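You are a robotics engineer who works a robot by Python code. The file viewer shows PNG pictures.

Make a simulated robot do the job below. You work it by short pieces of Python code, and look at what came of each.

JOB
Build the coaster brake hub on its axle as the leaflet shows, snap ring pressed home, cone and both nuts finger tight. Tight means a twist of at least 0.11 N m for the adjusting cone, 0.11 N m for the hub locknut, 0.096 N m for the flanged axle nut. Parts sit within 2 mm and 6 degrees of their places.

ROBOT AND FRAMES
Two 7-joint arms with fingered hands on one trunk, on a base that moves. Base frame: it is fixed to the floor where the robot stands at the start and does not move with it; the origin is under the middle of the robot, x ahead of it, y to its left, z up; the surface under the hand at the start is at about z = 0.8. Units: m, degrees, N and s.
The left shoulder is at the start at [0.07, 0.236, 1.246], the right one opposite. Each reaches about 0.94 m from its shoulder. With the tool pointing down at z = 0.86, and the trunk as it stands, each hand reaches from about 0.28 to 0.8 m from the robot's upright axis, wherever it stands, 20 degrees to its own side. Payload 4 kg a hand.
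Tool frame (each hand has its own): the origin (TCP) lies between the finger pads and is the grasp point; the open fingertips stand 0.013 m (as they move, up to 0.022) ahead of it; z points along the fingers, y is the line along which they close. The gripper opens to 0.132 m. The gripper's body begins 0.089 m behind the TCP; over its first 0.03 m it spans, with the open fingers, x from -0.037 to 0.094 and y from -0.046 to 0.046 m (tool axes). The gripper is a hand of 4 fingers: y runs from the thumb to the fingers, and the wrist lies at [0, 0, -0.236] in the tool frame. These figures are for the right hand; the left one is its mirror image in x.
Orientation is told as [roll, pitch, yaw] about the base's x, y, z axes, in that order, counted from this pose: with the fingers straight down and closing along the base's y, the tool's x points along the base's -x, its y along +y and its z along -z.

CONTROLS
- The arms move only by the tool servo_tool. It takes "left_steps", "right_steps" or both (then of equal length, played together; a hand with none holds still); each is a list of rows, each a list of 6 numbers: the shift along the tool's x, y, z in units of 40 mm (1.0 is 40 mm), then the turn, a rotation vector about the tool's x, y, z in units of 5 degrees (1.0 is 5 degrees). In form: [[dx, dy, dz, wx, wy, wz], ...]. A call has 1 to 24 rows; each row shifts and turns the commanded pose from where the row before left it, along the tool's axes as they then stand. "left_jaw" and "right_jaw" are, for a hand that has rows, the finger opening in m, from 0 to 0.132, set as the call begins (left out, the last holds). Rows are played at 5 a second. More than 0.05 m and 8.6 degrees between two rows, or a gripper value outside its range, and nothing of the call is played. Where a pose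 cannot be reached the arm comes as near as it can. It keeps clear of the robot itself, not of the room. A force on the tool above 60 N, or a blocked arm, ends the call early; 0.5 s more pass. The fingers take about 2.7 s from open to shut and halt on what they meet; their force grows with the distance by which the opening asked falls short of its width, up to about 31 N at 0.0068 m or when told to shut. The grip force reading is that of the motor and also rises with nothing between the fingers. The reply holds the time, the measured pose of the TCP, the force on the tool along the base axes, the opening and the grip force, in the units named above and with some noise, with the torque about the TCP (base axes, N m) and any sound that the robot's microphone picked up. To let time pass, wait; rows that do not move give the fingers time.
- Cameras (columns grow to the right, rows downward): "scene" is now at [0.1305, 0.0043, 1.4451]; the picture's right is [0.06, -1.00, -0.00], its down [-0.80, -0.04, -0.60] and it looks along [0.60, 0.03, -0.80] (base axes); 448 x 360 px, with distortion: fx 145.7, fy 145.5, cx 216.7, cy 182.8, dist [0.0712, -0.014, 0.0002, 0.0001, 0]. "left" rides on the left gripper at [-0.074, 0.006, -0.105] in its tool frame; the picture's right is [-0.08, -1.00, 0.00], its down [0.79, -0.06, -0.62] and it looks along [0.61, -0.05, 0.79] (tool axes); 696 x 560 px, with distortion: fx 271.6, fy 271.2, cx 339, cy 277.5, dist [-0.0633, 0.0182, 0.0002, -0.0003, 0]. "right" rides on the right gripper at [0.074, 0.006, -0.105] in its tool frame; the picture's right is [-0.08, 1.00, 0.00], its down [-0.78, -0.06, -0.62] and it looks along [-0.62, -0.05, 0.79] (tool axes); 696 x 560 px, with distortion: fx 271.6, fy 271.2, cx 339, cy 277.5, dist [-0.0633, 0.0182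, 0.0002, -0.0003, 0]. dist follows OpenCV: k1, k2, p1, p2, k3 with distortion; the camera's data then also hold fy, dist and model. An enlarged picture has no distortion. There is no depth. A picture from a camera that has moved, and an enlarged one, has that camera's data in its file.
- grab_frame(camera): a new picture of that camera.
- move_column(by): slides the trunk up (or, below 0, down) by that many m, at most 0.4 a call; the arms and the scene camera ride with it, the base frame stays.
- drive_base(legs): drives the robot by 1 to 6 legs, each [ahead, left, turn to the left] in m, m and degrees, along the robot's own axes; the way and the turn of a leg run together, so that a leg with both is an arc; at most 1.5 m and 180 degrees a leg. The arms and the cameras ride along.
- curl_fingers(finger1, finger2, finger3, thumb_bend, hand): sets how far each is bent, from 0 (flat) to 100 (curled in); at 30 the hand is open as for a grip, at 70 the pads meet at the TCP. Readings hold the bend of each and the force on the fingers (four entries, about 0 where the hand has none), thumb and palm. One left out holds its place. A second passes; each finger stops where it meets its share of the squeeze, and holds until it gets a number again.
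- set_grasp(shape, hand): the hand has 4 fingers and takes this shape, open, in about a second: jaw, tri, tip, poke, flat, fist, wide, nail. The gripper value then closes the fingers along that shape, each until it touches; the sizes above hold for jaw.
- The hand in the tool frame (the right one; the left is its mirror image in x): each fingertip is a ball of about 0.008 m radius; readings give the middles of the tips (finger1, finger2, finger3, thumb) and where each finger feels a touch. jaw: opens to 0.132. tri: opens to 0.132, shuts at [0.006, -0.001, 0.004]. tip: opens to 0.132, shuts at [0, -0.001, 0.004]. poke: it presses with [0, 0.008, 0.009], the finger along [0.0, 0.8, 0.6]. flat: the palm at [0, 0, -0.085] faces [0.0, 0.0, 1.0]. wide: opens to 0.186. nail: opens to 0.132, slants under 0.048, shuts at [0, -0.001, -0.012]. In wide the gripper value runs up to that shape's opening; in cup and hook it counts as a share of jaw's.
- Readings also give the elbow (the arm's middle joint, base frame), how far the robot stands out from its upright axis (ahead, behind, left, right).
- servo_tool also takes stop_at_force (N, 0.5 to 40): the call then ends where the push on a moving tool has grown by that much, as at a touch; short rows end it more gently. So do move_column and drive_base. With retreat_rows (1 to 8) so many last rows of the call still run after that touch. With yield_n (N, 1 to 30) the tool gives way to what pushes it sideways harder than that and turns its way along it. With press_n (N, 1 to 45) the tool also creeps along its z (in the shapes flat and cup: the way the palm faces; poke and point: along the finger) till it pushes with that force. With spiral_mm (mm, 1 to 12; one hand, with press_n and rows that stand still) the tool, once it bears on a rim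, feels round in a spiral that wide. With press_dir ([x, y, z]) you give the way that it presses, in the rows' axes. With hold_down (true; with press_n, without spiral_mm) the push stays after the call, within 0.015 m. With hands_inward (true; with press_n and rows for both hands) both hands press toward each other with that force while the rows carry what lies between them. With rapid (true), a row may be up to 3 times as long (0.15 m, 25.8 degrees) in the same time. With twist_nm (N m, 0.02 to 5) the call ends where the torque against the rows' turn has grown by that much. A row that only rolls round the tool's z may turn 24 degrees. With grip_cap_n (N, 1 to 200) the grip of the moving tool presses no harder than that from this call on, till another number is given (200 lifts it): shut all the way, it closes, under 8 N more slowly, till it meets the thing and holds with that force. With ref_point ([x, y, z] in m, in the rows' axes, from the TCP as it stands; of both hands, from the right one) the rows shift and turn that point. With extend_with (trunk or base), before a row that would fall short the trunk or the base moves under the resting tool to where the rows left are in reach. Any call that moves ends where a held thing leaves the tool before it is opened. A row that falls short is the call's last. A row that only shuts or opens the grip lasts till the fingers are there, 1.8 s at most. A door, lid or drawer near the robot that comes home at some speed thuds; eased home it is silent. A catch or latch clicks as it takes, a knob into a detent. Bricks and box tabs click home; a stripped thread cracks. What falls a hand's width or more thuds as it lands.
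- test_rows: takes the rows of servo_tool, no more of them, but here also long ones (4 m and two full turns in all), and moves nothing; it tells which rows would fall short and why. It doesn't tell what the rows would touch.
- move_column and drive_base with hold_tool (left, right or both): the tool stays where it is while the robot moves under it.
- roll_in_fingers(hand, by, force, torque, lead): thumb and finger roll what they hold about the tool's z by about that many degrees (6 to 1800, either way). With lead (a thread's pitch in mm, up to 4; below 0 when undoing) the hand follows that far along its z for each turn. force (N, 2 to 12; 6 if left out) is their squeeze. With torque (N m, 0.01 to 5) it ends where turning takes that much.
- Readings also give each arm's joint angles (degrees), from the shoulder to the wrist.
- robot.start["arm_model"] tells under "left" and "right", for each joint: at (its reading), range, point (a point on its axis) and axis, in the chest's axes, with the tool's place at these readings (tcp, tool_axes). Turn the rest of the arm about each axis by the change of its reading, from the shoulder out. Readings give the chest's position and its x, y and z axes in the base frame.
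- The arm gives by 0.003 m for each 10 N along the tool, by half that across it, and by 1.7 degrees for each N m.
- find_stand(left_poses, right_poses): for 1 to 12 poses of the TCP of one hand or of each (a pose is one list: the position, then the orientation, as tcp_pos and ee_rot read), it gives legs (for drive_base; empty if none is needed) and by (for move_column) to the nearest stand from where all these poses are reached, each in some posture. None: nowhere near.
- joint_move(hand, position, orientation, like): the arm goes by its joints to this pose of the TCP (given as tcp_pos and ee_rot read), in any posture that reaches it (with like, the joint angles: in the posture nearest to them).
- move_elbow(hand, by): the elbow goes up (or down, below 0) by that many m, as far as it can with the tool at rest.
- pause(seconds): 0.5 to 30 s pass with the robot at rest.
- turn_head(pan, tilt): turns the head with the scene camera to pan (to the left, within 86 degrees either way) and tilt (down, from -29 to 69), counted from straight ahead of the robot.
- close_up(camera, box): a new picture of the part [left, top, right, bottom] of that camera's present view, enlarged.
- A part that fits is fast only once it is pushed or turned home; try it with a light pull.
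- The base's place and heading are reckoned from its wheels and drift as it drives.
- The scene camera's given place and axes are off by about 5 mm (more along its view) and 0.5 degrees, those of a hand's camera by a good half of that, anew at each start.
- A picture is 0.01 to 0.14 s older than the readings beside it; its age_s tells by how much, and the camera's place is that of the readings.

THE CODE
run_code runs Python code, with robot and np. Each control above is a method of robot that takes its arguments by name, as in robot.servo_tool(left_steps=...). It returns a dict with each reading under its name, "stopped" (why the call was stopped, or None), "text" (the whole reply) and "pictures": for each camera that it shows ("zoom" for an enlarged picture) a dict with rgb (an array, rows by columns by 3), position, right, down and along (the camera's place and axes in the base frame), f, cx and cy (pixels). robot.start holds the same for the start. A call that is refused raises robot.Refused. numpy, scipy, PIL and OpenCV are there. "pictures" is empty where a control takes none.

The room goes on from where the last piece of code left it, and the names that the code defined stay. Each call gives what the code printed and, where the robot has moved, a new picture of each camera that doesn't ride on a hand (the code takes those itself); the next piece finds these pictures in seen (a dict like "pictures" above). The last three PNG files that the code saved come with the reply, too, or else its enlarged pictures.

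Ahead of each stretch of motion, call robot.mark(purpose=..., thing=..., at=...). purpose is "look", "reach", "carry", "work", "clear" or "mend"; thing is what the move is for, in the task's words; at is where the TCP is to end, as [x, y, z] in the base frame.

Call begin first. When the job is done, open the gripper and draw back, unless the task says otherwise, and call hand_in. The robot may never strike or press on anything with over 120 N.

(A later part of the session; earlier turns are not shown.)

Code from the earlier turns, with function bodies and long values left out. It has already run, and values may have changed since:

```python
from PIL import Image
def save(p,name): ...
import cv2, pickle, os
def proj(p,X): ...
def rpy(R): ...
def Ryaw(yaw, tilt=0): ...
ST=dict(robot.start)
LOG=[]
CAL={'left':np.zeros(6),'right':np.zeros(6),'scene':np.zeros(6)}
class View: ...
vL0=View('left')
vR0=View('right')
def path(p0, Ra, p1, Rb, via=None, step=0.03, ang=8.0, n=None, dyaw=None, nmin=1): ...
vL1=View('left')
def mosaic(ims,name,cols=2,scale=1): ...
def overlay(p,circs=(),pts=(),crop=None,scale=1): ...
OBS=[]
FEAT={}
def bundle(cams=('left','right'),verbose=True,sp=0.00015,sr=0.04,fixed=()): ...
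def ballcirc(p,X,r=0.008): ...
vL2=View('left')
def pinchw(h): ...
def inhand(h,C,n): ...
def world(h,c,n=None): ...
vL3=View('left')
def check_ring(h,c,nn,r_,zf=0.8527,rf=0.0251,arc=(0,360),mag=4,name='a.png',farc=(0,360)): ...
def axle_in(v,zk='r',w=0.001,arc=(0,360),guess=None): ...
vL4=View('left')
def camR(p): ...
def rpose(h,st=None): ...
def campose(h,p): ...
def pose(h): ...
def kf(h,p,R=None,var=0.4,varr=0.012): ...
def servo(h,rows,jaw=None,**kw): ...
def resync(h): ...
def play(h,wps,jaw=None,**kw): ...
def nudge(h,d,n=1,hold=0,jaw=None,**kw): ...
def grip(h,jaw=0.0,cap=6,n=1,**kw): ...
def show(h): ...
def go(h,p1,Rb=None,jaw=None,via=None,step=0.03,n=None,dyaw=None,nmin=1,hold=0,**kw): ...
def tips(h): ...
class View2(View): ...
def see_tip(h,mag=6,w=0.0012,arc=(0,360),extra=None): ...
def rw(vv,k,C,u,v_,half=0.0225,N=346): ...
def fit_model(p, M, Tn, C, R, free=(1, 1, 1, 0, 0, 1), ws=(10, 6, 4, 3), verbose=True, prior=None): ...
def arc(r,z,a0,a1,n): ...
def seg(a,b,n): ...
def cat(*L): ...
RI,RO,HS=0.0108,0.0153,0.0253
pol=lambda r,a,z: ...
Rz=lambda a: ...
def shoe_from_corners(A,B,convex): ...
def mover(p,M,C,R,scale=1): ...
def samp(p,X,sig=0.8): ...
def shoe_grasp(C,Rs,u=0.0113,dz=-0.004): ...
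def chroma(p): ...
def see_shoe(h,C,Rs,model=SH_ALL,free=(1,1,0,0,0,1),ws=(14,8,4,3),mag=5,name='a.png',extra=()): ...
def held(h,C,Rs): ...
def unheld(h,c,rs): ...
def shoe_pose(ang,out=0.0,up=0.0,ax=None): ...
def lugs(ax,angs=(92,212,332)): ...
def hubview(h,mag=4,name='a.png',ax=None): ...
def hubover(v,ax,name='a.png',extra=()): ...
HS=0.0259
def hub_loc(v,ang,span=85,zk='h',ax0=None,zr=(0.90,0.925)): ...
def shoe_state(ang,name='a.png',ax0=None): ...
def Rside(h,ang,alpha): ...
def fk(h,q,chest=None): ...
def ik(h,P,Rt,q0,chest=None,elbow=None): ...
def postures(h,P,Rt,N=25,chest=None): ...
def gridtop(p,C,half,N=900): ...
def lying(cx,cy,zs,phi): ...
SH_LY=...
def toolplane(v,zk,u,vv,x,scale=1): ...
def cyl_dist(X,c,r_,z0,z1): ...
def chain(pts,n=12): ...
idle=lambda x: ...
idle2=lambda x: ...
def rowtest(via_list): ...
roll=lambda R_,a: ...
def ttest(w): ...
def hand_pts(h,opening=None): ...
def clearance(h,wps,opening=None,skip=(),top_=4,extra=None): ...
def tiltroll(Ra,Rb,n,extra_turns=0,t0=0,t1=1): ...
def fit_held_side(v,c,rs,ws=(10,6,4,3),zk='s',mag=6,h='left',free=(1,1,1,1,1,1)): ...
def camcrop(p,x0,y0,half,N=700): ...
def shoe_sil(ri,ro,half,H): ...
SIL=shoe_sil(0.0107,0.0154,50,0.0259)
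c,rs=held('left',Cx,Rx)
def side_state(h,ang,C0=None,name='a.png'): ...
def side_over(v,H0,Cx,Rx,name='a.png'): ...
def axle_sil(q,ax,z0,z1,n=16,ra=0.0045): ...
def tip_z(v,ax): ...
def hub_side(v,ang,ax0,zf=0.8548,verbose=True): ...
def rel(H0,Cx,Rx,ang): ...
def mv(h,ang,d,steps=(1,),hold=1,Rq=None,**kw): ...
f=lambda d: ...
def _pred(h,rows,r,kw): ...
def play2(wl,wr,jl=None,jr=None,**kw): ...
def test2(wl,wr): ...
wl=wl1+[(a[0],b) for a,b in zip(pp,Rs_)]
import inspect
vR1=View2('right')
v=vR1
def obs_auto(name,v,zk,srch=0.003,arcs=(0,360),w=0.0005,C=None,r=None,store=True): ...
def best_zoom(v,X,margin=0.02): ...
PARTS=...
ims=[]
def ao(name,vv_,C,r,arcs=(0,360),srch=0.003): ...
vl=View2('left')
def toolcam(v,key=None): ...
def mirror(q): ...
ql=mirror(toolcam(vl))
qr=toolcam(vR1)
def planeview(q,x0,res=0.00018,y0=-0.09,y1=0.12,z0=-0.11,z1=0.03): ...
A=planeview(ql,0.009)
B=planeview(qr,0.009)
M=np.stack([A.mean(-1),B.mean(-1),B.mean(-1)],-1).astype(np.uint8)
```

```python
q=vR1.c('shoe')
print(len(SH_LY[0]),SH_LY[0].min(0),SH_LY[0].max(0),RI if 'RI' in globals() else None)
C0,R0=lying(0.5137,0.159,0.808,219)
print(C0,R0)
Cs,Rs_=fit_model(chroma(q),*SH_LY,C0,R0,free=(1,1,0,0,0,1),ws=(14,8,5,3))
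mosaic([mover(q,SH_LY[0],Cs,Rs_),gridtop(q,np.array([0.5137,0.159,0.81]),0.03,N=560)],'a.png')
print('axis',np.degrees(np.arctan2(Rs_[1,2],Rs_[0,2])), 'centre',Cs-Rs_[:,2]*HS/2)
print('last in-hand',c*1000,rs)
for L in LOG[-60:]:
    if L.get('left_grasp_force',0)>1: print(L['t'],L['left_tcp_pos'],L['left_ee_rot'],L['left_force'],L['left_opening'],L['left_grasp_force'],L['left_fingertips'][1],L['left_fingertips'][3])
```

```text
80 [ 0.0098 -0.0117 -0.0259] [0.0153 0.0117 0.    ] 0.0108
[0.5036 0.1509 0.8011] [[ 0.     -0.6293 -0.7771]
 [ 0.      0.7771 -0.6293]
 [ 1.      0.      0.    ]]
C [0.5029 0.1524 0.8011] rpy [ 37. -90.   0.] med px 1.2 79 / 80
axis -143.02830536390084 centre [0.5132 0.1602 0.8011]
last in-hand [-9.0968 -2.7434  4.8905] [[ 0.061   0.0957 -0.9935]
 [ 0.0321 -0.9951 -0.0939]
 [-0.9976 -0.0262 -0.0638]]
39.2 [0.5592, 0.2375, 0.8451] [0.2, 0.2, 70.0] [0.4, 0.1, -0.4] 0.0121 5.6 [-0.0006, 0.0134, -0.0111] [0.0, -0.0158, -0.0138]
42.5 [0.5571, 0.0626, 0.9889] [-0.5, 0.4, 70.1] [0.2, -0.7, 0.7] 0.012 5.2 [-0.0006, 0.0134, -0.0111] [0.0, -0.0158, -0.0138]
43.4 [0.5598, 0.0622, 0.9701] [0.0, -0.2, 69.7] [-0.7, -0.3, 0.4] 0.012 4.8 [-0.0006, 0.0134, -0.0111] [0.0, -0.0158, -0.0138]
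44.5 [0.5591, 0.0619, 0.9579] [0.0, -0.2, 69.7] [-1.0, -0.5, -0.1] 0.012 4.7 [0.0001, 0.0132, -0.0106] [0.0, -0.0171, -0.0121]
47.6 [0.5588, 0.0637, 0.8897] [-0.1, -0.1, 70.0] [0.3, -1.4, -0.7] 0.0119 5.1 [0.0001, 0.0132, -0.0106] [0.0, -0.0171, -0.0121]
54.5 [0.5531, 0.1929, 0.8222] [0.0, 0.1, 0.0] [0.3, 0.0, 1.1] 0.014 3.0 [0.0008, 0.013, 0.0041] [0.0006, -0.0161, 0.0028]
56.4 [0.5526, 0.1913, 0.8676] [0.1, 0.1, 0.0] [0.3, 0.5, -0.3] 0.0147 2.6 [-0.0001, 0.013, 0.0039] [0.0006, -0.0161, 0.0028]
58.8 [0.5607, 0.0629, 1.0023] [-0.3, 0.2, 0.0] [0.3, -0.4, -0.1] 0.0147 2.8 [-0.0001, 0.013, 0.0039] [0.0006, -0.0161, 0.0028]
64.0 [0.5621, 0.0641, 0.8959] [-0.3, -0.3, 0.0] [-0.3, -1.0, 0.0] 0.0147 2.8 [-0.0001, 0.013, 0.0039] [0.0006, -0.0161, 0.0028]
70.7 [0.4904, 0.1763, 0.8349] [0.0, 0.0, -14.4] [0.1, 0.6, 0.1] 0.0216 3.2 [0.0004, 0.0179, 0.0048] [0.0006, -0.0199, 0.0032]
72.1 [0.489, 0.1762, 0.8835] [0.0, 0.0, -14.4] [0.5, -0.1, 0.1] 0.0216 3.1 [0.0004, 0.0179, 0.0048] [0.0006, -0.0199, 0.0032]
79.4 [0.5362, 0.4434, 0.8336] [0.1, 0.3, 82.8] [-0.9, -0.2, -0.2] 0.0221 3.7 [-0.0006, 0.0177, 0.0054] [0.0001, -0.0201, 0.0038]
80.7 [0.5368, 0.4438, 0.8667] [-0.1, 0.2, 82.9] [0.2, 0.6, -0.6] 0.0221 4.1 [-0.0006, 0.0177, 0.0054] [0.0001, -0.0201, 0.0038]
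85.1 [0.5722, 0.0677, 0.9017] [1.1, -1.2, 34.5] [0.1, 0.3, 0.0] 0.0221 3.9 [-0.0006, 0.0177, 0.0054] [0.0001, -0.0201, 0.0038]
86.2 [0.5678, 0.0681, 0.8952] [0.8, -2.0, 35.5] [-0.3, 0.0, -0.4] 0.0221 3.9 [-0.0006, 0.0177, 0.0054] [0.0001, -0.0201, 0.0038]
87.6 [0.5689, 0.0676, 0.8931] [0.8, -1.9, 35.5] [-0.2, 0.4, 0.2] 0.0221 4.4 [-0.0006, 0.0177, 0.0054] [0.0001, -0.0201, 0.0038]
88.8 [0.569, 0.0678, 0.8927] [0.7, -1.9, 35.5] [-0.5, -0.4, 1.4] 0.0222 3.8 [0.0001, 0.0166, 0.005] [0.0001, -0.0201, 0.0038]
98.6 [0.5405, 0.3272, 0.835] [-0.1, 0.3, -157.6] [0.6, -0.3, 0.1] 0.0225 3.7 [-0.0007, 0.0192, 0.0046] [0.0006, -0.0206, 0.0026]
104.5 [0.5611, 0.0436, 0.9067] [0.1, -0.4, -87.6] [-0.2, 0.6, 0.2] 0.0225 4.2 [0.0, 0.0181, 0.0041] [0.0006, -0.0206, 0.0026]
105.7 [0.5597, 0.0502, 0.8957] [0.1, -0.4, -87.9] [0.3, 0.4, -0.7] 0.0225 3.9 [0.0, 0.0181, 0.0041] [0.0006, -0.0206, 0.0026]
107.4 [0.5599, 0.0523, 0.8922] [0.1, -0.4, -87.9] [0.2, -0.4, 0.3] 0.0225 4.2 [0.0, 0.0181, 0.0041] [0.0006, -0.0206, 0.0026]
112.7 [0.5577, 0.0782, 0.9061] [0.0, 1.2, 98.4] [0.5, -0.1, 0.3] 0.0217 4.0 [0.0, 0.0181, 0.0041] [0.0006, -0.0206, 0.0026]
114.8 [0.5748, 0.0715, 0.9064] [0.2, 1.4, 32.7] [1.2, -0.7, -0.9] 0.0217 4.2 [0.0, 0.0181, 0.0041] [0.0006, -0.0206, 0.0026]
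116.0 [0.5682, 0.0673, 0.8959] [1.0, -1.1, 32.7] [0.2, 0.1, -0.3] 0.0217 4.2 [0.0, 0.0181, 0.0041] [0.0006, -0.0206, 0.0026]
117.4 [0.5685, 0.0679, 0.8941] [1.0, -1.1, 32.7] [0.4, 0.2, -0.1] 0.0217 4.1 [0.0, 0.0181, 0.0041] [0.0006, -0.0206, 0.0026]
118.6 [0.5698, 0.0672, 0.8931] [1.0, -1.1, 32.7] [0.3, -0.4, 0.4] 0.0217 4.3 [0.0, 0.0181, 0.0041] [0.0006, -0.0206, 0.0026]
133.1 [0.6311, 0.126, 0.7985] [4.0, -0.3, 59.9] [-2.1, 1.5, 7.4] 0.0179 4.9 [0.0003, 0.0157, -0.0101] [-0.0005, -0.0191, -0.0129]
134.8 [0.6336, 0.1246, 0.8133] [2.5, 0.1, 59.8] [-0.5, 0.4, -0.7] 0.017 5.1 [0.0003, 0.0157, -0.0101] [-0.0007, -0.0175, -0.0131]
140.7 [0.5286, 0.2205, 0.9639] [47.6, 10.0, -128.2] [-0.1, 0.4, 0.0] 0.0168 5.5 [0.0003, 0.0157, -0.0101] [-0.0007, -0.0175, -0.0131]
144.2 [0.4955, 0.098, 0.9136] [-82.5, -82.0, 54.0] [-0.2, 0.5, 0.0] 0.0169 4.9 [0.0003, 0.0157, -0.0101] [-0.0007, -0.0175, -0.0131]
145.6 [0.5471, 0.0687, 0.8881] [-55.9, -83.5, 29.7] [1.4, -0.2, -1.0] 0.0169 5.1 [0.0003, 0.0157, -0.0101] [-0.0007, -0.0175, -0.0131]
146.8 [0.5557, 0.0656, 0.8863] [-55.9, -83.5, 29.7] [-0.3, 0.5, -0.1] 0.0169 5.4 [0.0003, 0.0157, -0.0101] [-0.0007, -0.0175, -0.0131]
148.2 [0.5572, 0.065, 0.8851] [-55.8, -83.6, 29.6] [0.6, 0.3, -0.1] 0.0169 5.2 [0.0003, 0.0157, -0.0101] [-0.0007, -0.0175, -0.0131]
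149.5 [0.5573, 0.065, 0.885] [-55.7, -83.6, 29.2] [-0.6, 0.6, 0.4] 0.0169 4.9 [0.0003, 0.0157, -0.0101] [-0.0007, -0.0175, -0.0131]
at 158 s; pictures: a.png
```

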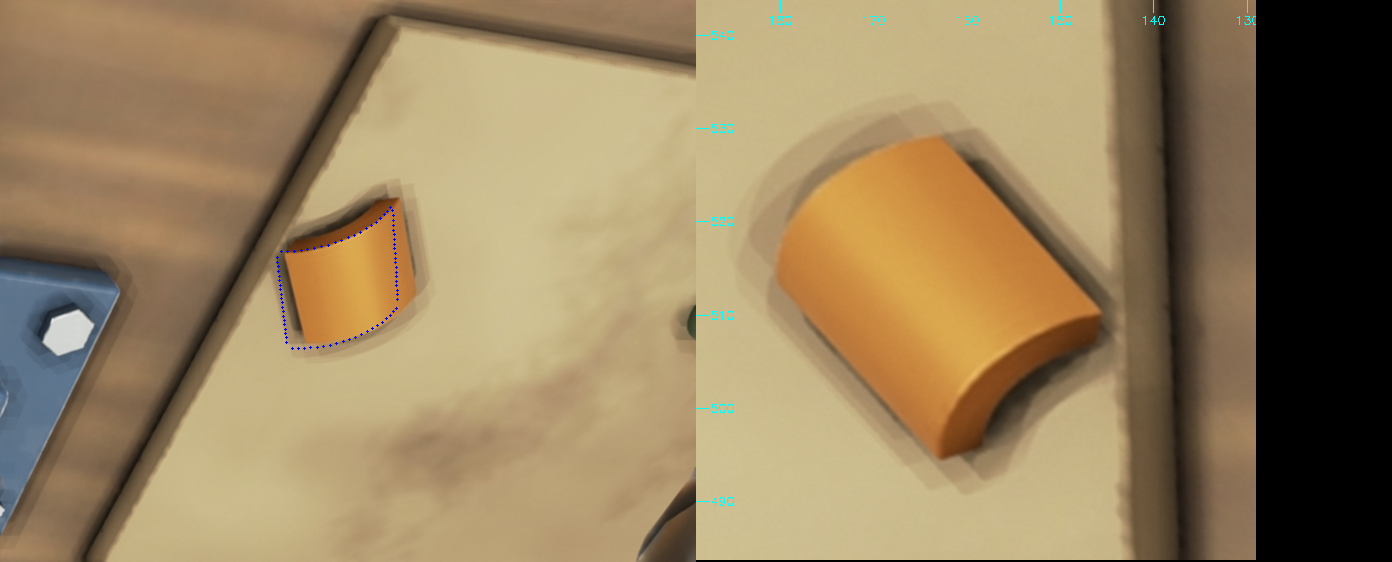

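```python
C0,R0=lying(0.512,0.1627,0.808,222)
Cs,Rs_=fit_model(q,*SH_LY,C0,R0,free=(1,1,0,0,0,1),ws=(6,4,3))
mosaic([mover(q,SH_LY[0],Cs,Rs_)],'a.png',cols=1)
phi=np.degrees(np.arctan2(Rs_[1,2],Rs_[0,2]))%360; print('axis',phi,'centre',Cs-Rs_[:,2]*HS/2)
Rp=Ryaw(phi-180,-15); print(Rp)
pin=Cs-Rs_[:,2]*0.0085; pin[2]=0.808
def tcp_for(Rq,pt,off): return np.array(pt)-Rq@np.array(off)
Pg=tcp_for(Rp,pin,[0,-0.0012,-0.003]); print(pin,Pg)
Ph=Pg+[0,0,0.028]
wr=path(*pose('right'),Ph,Rp,via=[[0.485,0.08,0.97],Ph+[-0.004,-0.008,0.05]],n=14)
clearance('right',wr,0.03,top_=6)
clearance('right',[(Pg,Rp)],0.03,top_=6)
wl2=wl[24:]
test2(wl2,wr)
for k in wr: print(k[0].round(3))
```

```text
C [0.5019 0.1536 0.8011] rpy [ 42.4 -90.    0. ] med px 0.32 80 / 80
axis 222.38893812541085 centre [0.5115 0.1623 0.8011]
[[-0.0253 -0.9952 -0.0944]
 [-0.2576  0.0978 -0.9613]
 [ 0.9659  0.     -0.2588]]
[0.5082 0.1593 0.808 ] [0.5067 0.1565 0.8072]
clear: [('matL', np.float64(0.8), 13, 'box'), ('st2', np.float64(3.3), 13, 'body'), ('table', np.float64(8.8), 13, 'box'), ('clutch', np.float64(18.3), 13, 'thumb'), ('st1', np.float64(19.5), 13, 'wrist'), ('driver', np.float64(22.2), 13, 'wrist')]
clear: [('matL', np.float64(-14.0), 0, 'box'), ('table', np.float64(-14.0), 0, 'box'), ('st2', np.float64(-7.9), 0, 'body'), ('st1', np.float64(-4.4), 0, 'wrist'), ('clutch', np.float64(16.3), 0, 'thumb'), ('driver', np.float64(17.2), 0, 'wrist')]
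    ["right hand would fall short: row 5, 6, 7, 8, 9, 10, 11, 12, 13, 14 (row 5: the arm would meet the robot's body; short by 0.015 m and 5.0 degrees; no clear posture reaches the last pose from here; with extend_with the robot looks for a place from which the rows are in reach)"]
[ 0.48  -0.037  1.024]
[ 0.481 -0.021  1.017]
[ 0.482 -0.002  1.008]
[0.483 0.018 0.998]
[0.484 0.04  0.988]
[0.485 0.062 0.976]
[0.487 0.083 0.961]
[0.491 0.101 0.943]
[0.495 0.117 0.924]
[0.498 0.131 0.905]
[0.502 0.143 0.886]
[0.504 0.15  0.867]
[0.506 0.154 0.85 ]
[0.507 0.157 0.835]
at 158 s; pictures: scene, a.png
```

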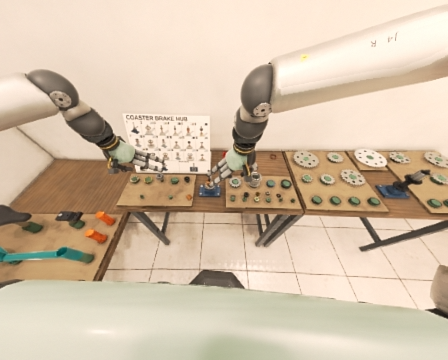

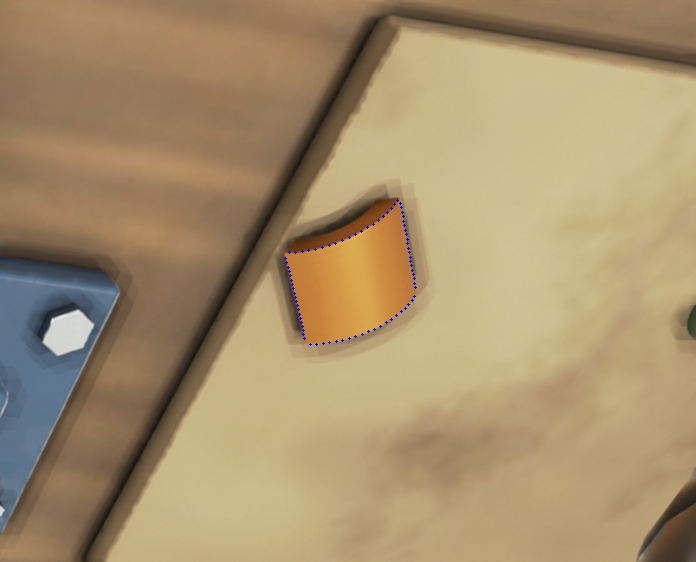

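```python
R0=np.diag([-1.,1,-1])
print(Ryaw(0))
# list globals that helper functions depend on
import types
used=set()
def walk(co):
    used.update(co.co_names)
    for k in co.co_consts:
        if isinstance(k,types.CodeType): walk(k)
for k,g in list(globals().items()):
    if inspect.isfunction(g) and g.__globals__ is globals(): walk(g.__code__)
    if inspect.isclass(g) and g.__module__ not in ('numpy',) and k in('V','View','View2'):
        for m in vars(g).values():
            if inspect.isfunction(m): walk(m.__code__)
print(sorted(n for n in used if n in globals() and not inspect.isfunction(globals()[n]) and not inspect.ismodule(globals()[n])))
Rp=Ryaw(phi-180,-15); print(Rp)
Pg=tcp_for(Rp,pin,[0,-0.0012,-0.003]); print(pin,Pg)
Ph=Pg+[0,0,0.028]
wr=path(*pose('right'),Ph,Rp,via=[[0.485,0.08,0.97],Ph+[-0.004,-0.008,0.05]],n=14)
clearance('right',wr,0.03,top_=6)
clearance('right',[(Pg,Rp)],0.03,top_=6)
test2(wl2,wr)
print(rpy(pose('right')[1]),rpy(pose('left')[1]))
```

```text
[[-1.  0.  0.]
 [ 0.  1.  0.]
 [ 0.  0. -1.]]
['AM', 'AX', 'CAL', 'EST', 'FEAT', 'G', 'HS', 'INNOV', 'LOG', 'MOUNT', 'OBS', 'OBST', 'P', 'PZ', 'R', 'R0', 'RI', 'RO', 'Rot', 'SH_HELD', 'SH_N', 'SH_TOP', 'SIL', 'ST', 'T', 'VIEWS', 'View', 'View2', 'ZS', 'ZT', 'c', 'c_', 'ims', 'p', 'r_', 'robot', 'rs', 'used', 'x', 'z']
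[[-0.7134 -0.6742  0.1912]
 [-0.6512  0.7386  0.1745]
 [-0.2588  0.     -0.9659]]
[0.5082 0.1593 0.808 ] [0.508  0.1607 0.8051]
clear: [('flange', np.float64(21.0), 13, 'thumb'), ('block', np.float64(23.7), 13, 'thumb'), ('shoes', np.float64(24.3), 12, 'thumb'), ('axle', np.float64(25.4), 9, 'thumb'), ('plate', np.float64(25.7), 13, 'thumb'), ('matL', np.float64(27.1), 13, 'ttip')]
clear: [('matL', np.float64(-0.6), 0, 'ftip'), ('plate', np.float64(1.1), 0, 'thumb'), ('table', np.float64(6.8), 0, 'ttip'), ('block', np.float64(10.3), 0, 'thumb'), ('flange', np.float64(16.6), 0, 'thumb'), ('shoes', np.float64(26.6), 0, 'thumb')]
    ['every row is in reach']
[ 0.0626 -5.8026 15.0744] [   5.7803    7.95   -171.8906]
at 158 s; pictures: scene
```

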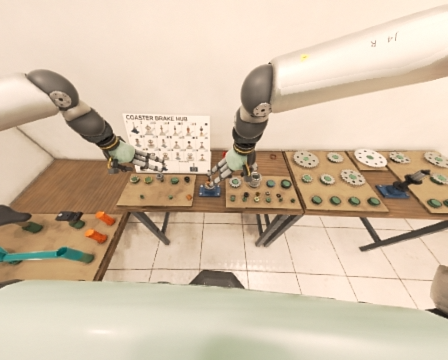

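```python
robot.mark(purpose='reach',thing='third brake shoe',at=[float(x) for x in Pg])
r=play2(wl2,wr,jr=0.026); show('left'); show('right')
v=View2('right'); v.at('s',np.r_[pin[:2],0.82],3.5); q=v.c('s')
Cs2,Rs2=fit_model(q,*SH_LY,Cs,Rs_,free=(1,1,0,0,0,1),ws=(14,8,4,3))
print('centre',Cs2-Rs2[:,2]*HS/2, 'axis',np.degrees(np.arctan2(Rs2[1,2],Rs2[0,2]))%360)
q2=dict(q); q2['rgb']=mover(q,SH_LY[0],Cs2,Rs2); T_=tips('right')
mosaic([overlay(q2,[ballcirc(q,T_[1]),ballcirc(q,T_[3],0.009)]),v.full],'a.png')
```

```text
t 161.8 stop None | pos [0.5293, 0.3999, 0.9984] rot [-0.1, -0.4, 150.4] F [0.0, -0.5, 0.5] M [0.03, 0.02, 0.02] open 0.0278 grip 0.0
   tips [[-0.0228, 0.1023, -0.0119], [-0.0009, 0.0225, -0.0109], [0.0231, 0.1034, -0.0119], [0.0003, -0.0242, -0.0114]] ff [0.0, 0.0, 0.1, 0.0, 0.1, 0.1] q [123.2, 55.0, -127.8, 96.3, -78.7, 16.9, 7.1]
   >> left joints allow a turn about the tool's z of: [180.0, -160.0]
   >> right joints allow a turn about the tool's z of: [140.0, -90.0]
   est [0.5297 0.4    0.9993] [ -0.07  -0.26 150.26] inn [-0.7 -0.1 -1.6] [0.29 0.3  0.4 ]
t 161.8 stop None | pos [0.5095, 0.1612, 0.8335] rot [0.0, -15.1, 42.3] F [0.1, 0.3, -0.5] M [0.01, 0.03, -0.02] open 0.0248 grip 0.1
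   tips [[0.0236, 0.103, -0.0136], [0.0006, 0.0201, -0.0106], [-0.0226, 0.1025, -0.0134], [0.0, -0.0222, -0.0129]] ff [0.0, 0.1, 0.1, 0.1, 0.0, 0.0] q [96.6, -11.7, -121.0, 81.1, -49.4, -1.1, 52.6]
   >> left joints allow a turn about the tool's z of: [180.0, -160.0]
   >> right joints allow a turn about the tool's z of: [140.0, -90.0]
   est [0.5092 0.1611 0.8334] [ -0.   -15.08  42.32] inn [1.5 0.5 0.4] [ 0.07 -0.07 -0.09]
C [0.5027 0.1545 0.8011] rpy [ 42.3 -90.    0. ] med px 0.75 80 / 80
centre [0.5123 0.1632 0.8011] axis 222.29917087674949
at 162 s; pictures: scene, a.png
```

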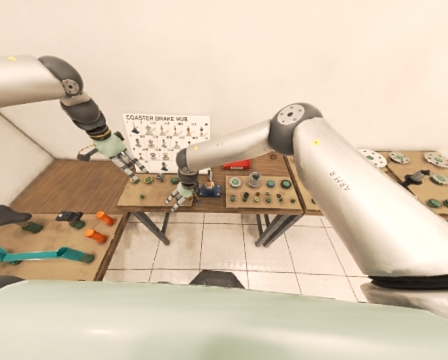

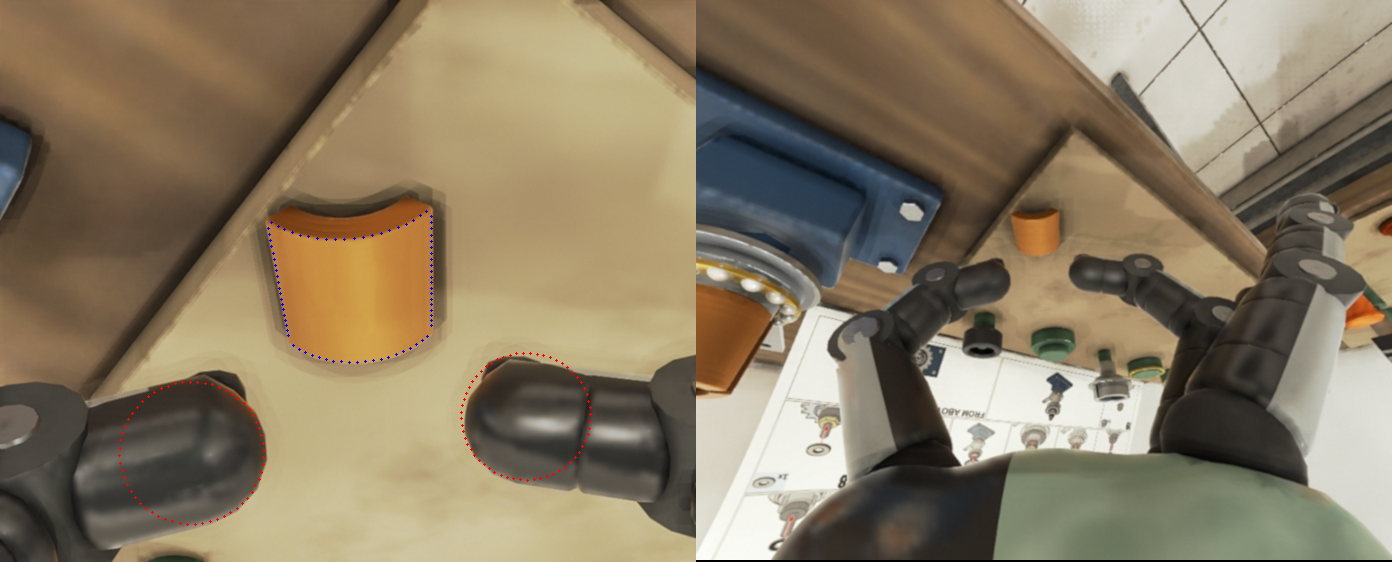

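```python
Cs3,Rs3=fit_model(q,*SH_LY,Cs2,Rs2,free=(1,1,1,0,0,1),ws=(4,3))
pin=(Cs2+Cs3)/2-Rs2[:,2]*0.0085; pin[2]=0.808
Pg=tcp_for(Rp,pin,[0,-0.0012,-0.003]); print(pin,Pg)
p_,R_=pose('right')
w=[(np.r_[Pg[:2],0.822],Rp),(np.r_[Pg[:2],0.813],Rp),(np.r_[Pg[:2],0.8085],Rp)]
r=play('right',w+[w[-1]]); show('right')
v=View2('right'); v.at('s',np.r_[pin[:2],0.812],4); q=v.c('s')
Cs4,Rs4=fit_model(q,*SH_LY,Cs2,Rs2,free=(1,1,1,0,0,1),ws=(10,6,4,3))
print('in hand',inhand('right',Cs4-Rs4[:,2]*0.0085+[0,0,0.0069],Rs4[:,2]))
q2=dict(q); q2['rgb']=mover(q,SH_LY[0],Cs4,Rs4); T_=tips('right')
mosaic([overlay(q2,[ballcirc(q,T_[1]),ballcirc(q,T_[3],0.009)]),v.full],'a.png')
```

```text
C [0.5012 0.1533 0.8031] rpy [ 42.4 -90.    0. ] med px 0.07 80 / 80
[0.5082 0.1596 0.808 ] [0.508  0.161  0.8051]
t 162.9 stop None | pos [0.507, 0.161, 0.8078] rot [0.0, -15.1, 42.3] F [-0.8, -0.8, 0.1] M [0.0, 0.0, -0.01] open 0.025 grip 0.0
   tips [[0.0236, 0.103, -0.0136], [0.0006, 0.0201, -0.0106], [-0.0226, 0.1025, -0.0134], [0.0, -0.0222, -0.0129]] ff [0.1, 0.3, 0.0, 0.0, 0.1, 0.0] q [91.9, -11.3, -120.2, 78.8, -50.3, -4.2, 49.5]
   >> right joints allow a turn about the tool's z of: [150.0, -100.0]
   est [0.5076 0.161  0.8083] [ -0.   -15.04  42.36] inn [-1.  -0.  -0.7] [ 0.07 -0.07 -0.09]
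C [0.5007 0.1532 0.803 ] rpy [ 42.4 -90.    0. ] med px 0.41 80 / 80
in hand (array([ 0.0014, -0.0012, -0.0022]), array([ 0.9657, -0.0002, -0.2596]))
at 163 s; pictures: scene, a.png
```

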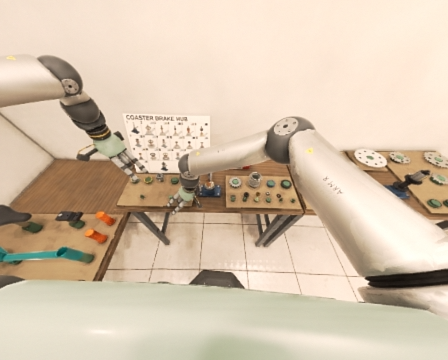

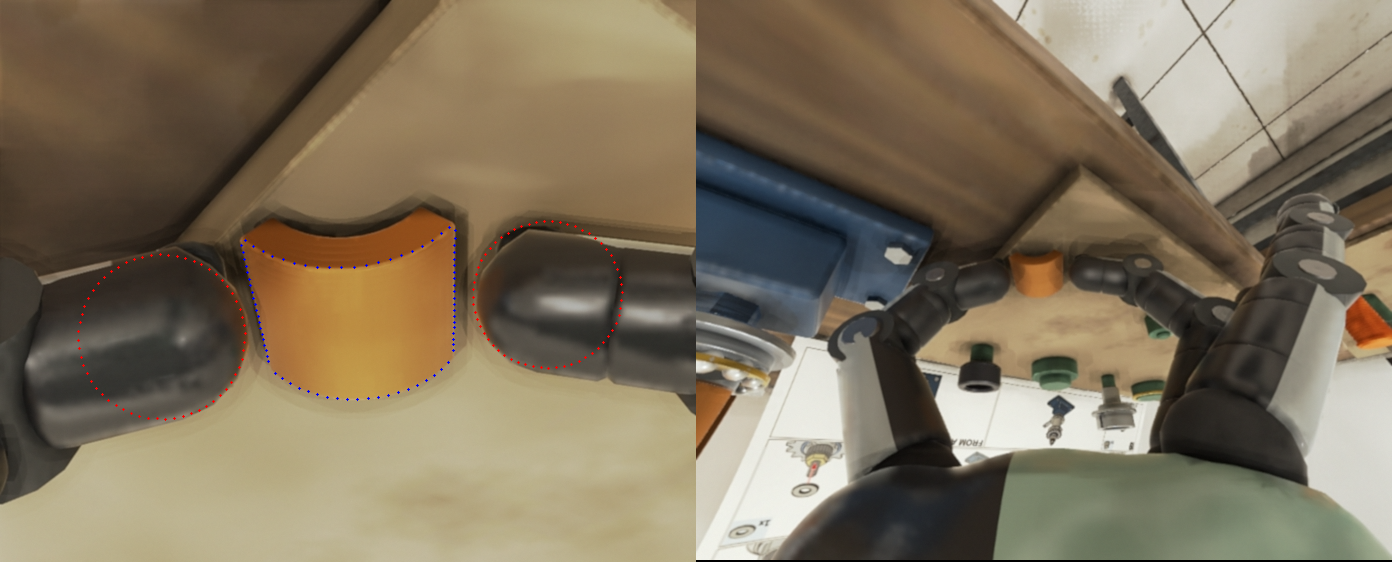

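```python
p_,R_=pose('right'); dn=[float(x) for x in R_.T@np.array([0,0,-1.])]
d=Rz(222.4)[:,0]*0.001+[0,0,-0.0015]
r=nudge('right',d,1,hold=6,press_n=4,press_dir=dn); show('right')
r=servo('right',[np.zeros(6)]*4,0.008,grip_cap_n=5,press_n=4,press_dir=dn); show('right')
v=View2('right'); v.at('s',np.r_[pin[:2],0.812],4); q=v.c('s')
Cs5,Rs5=fit_model(q,*SH_LY,Cs4,Rs4,free=(1,1,1,1,1,1),ws=(10,6,4,3))
print('in hand',held('right',Cs5,Rs5))
mosaic([mover(q,SH_LY[0],Cs5,Rs5),v.full],'a.png')
```

```text
t 164.5 stop None | pos [0.5062, 0.1595, 0.8066] rot [0.1, -15.2, 42.3] F [0.0, 1.6, 4.3] M [0.05, 0.07, -0.04] open 0.0254 grip 0.2
   tips [[0.0236, 0.103, -0.0136], [0.0006, 0.0201, -0.0106], [-0.0226, 0.1025, -0.0134], [0.0004, -0.0225, -0.0121]] ff [0.0, 4.4, 0.1, 0.0, 0.5, 0.0] q [91.8, -11.1, -120.2, 79.1, -50.2, -4.4, 49.5]
   >> right_touch: [-, [0.0045, 0.0152, -0.0031], -, [0.0035, -0.0162, -0.0033]]
   >> right joints allow a turn about the tool's z of: [160.0, -90.0]
   est [0.5066 0.1601 0.8066] [  0.08 -15.17  42.31] inn [-0.6 -0.9 -0.1] [ 0.19 -0.03 -0.04]
t 165.8 stop None | pos [0.5063, 0.1593, 0.8061] rot [0.1, -15.2, 42.4] F [0.4, -0.3, 2.2] M [-0.03, 0.02, -0.04] open 0.0178 grip 5.3
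   tips [[0.0235, 0.0936, -0.0058], [0.0001, 0.0154, -0.0109], [-0.0229, 0.0937, -0.0061], [0.0004, -0.0196, -0.0138]] ff [0.0, 4.9, 0.0, 0.0, 5.3, 0.0] q [91.8, -11.2, -120.2, 79.0, -50.3, -4.5, 49.5]
   >> right_touch: [-, [-0.0014, 0.0103, -0.0054], -, [-0.0015, -0.0127, -0.0037]]
   >> right joints allow a turn about the tool's z of: [150.0, -90.0]
   est [0.5065 0.1598 0.8061] [  0.1  -15.2   42.39] inn [-0.3 -0.8 -0.5] [ 0.03 -0.01  0.09]
C [0.5046 0.1558 0.7984] rpy [-157.7  -87.4 -158.8] med px 0.64 71 / 80
in hand (array([ 0.0059, -0.002 ,  0.0064]), array([[-0.2202,  0.0231,  0.9752],
       [ 0.0167,  0.9997, -0.0199],
       [-0.9753,  0.0119, -0.2205]]))
at 166 s; pictures: scene, a.png
```

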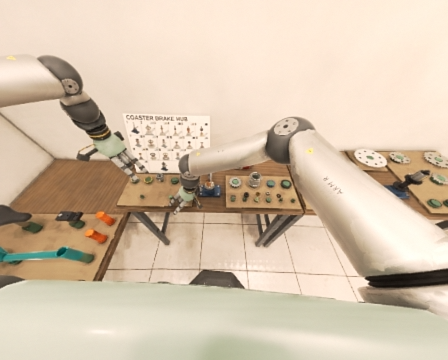

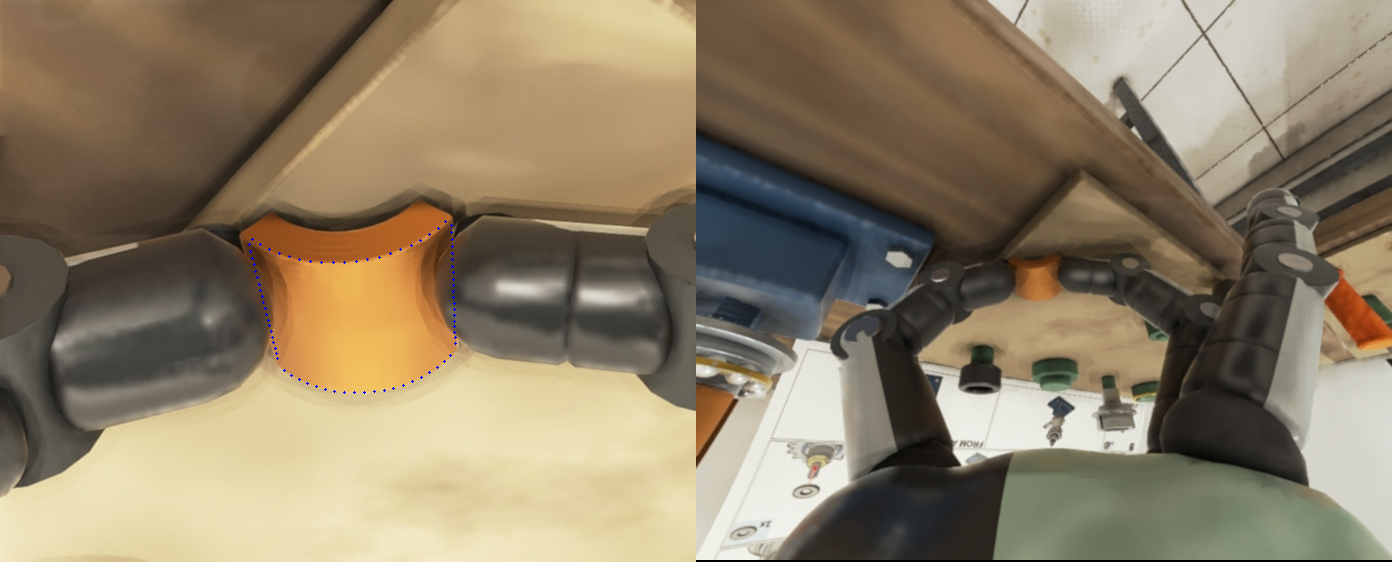

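```python
robot.mark(purpose='carry',thing='third brake shoe',at=[0.562,0.053,0.885])
c,rs=held('right',Cs4+[0,0,-0.0015],Rs4)
p_,R_=pose('right')
w=[(p_+[0,0,z],R_) for z in (0.003,0.008,0.016,0.026)]
r=play('right',w); show('right')
v=View2('right'); v.at('s',world('right',np.array([-0.003,0,-0.005])),5); q=v.c('s')
MM=cat(SH_LY,arc(RI,0,-46,46,24))
Cx,Rx=fit_model(q,*SIL,*unheld('right',c,rs),free=(1,1,1,1,1,1),ws=(12,8,5,3))
print(c*1000,rs); c1,rs1=held('right',Cx,Rx); print(c1*1000,rs1)
mosaic([mover(q,SIL[0],Cx,Rx),v.full],'a.png')
```

```text
t 167.0 stop None | pos [0.5061, 0.16, 0.8315] rot [-0.1, -15.2, 42.4] F [0.0, -0.4, 1.2] M [0.04, 0.02, 0.03] open 0.0155 grip 3.3
   tips [[0.0229, 0.0885, -0.0014], [0.0, 0.0144, -0.0108], [-0.0226, 0.0887, -0.0021], [0.0004, -0.0189, -0.0124]] ff [0.0, 2.4, 0.0, 0.0, 2.7, 0.0] q [94.3, -10.1, -117.9, 81.5, -52.4, -3.7, 50.6]
   >> right_touch: [-, [-0.0016, 0.0089, -0.0053], -, [0.0014, -0.0134, -0.0051]]
   >> right joints allow a turn about the tool's z of: [140.0, -100.0]
   est [0.5062 0.16   0.8319] [ -0.02 -15.15  42.37] inn [-0.2  0.  -0.6] [-0.03 -0.15  0.02]
C [0.5038 0.1549 0.8251] rpy [ 178.1  -76.9 -134.5] med px 0.06 75 / 75
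[ 9.5802 -1.2757  2.2249] [[-0.2607  0.0005  0.9654]
 [ 0.0005  1.     -0.0004]
 [-0.9654  0.0004 -0.2607]]
[ 6.9524 -2.0401  5.5252] [[-0.0358  0.0195  0.9992]
 [-0.0124  0.9997 -0.02  ]
 [-0.9993 -0.0131 -0.0355]]
at 167 s; pictures: scene, a.png
```

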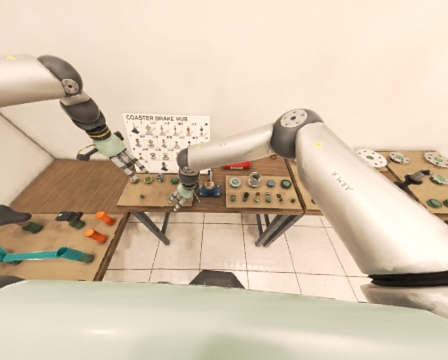

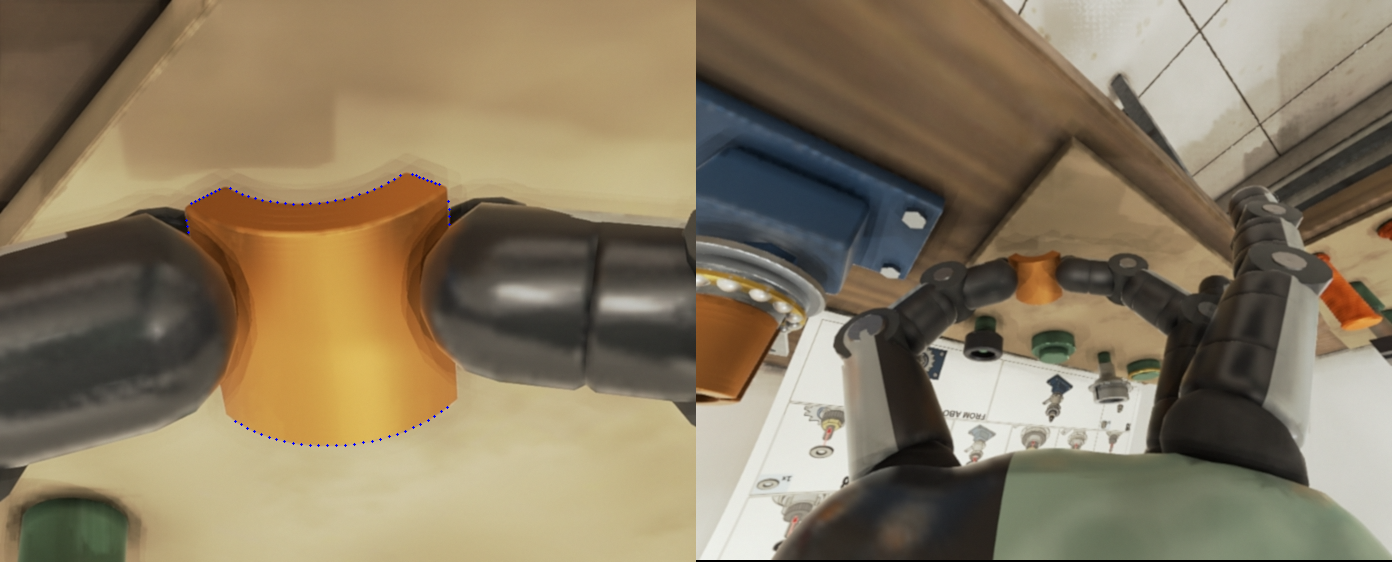

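```python
c,rs=c1,rs1
vs=View2('scene'); pR,RR=pose('right'); pL,RL=pose('left')
vs.at('R',pR+RR@[0,0,-0.15],4.5); vs.at('L',pL+RL@[0,0,-0.15],4.5)
vl=View2('left')
mosaic([cv2.resize(vs.z['R']['rgb'],None,fx=1.5,fy=1.5,interpolation=cv2.INTER_CUBIC),cv2.resize(vs.z['L']['rgb'],None,fx=1.5,fy=1.5,interpolation=cv2.INTER_CUBIC)],'a.png')
save(vl.full,'b.png')
print(RR.T@(vs.c()['position']-pR),RL.T@(vs.c()['position']-pL),RR.T@(vl.c()['position']-pR))
print(vs.z['R']['rgb'].shape)
```

```text
[ 0.2048  0.1398 -0.6979] [-0.1531  0.5382 -0.453 ] [-0.2162  0.2301 -0.224 ]
(358, 448, 3)
at 167 s; pictures: a.png, b.png
```

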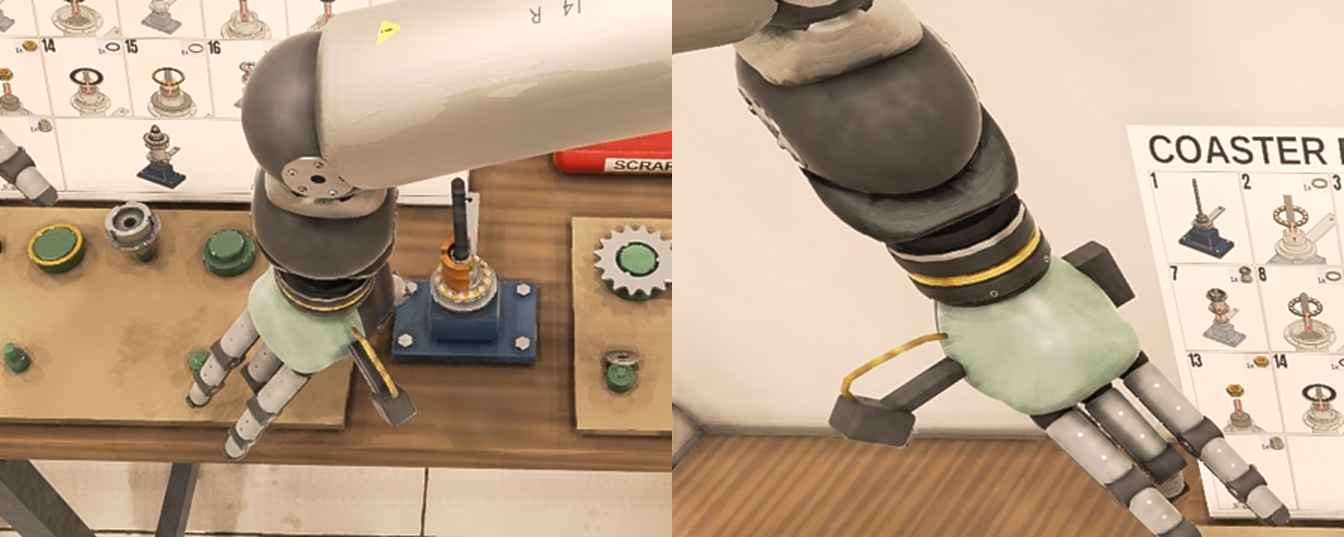

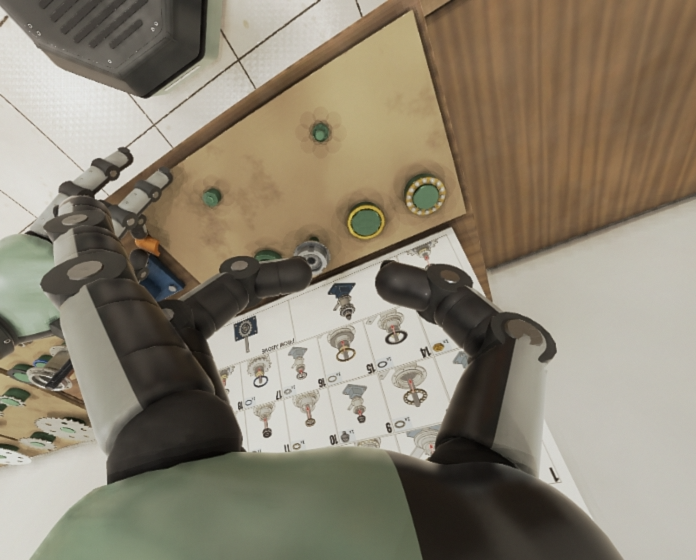

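```python
def toolplane(q,h,res=0.0004,x0=-0.11,x1=0.11,z0=-0.34,z1=0.02,rot=0):
    p_,R_=pose(h); xs=np.arange(x0,x1,res); zs=np.arange(z0,z1,res); e=Rz(rot)[:,0]
    X=xs[None,:,None]*e+zs[:,None,None]*np.array([0,0,1.])
    uv=proj(q,(p_+X.reshape(-1,3)@R_.T)).reshape(len(zs),len(xs),2).astype(np.float32)
    im=cv2.remap(np.ascontiguousarray(q['rgb']),uv[...,0],uv[...,1],cv2.INTER_CUBIC)
    for x in np.arange(-0.1,0.101,0.02):
        u=int((x-x0)/res); cv2.line(im,(u,0),(u,im.shape[0]),(0,200,255),1) ; cv2.putText(im,'%.0f'%(x*1000),(u+2,12),0,0.4,(255,0,0),1)
    for z in np.arange(-0.32,0.001,0.02):
        v_=int((z-z0)/res); cv2.line(im,(0,v_),(15,v_),(0,200,255),1); cv2.putText(im,'%.0f'%(z*1000),(16,v_+4),0,0.4,(255,0,0),1)
    return im
vs.at('L2',pL+RL@[0,0,-0.2],3.5)
mosaic([toolplane(vs.c('L2'),'left',rot=16),toolplane(vs.c('R'),'right',rot=124)],'a.png')
print(robot.start['arm_model']['right'])
```

```text
{'at': [132.38, 38.86, -108.35, 117.41, -83.68, 32.82, 75.07], 'range': [[-66.0, 170.0], [-23.0, 147.0], [-147.0, 147.0], [2.0, 144.0], [-84.0, 84.0], [-115.0, 115.0], [-172.0, 172.0]], 'point': [[0.0662, -0.1623, 0.0005], [0.0662, -0.2356, 0.0005], [0.1259, -0.301, 0.0553], [0.2858, -0.4304, 0.1888], [0.3993, -0.1724, 0.1805], [0.4408, -0.1834, 0.1148], [0.4411, -0.1834, 0.0598]], 'axis': [[0.0, -1.0, -0.0001], [0.6763, 0.0, -0.7366], [0.5736, -0.6275, 0.5266], [-0.4964, 0.2451, 0.8328], [0.8091, -0.2168, 0.5462], [0.2579, 0.9662, 0.0015], [0.0052, 0.0001, -1.0]], 'slides': [False, False, False, False, False, False, False], 'tcp': [0.442, -0.1833, -0.1216], 'tool_axes': [[-1.0, 0.0002, -0.0052], [0.0002, 1.0, 0.0001], [0.0052, 0.0001, -1.0]]}
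at 167 s; pictures: a.png
```

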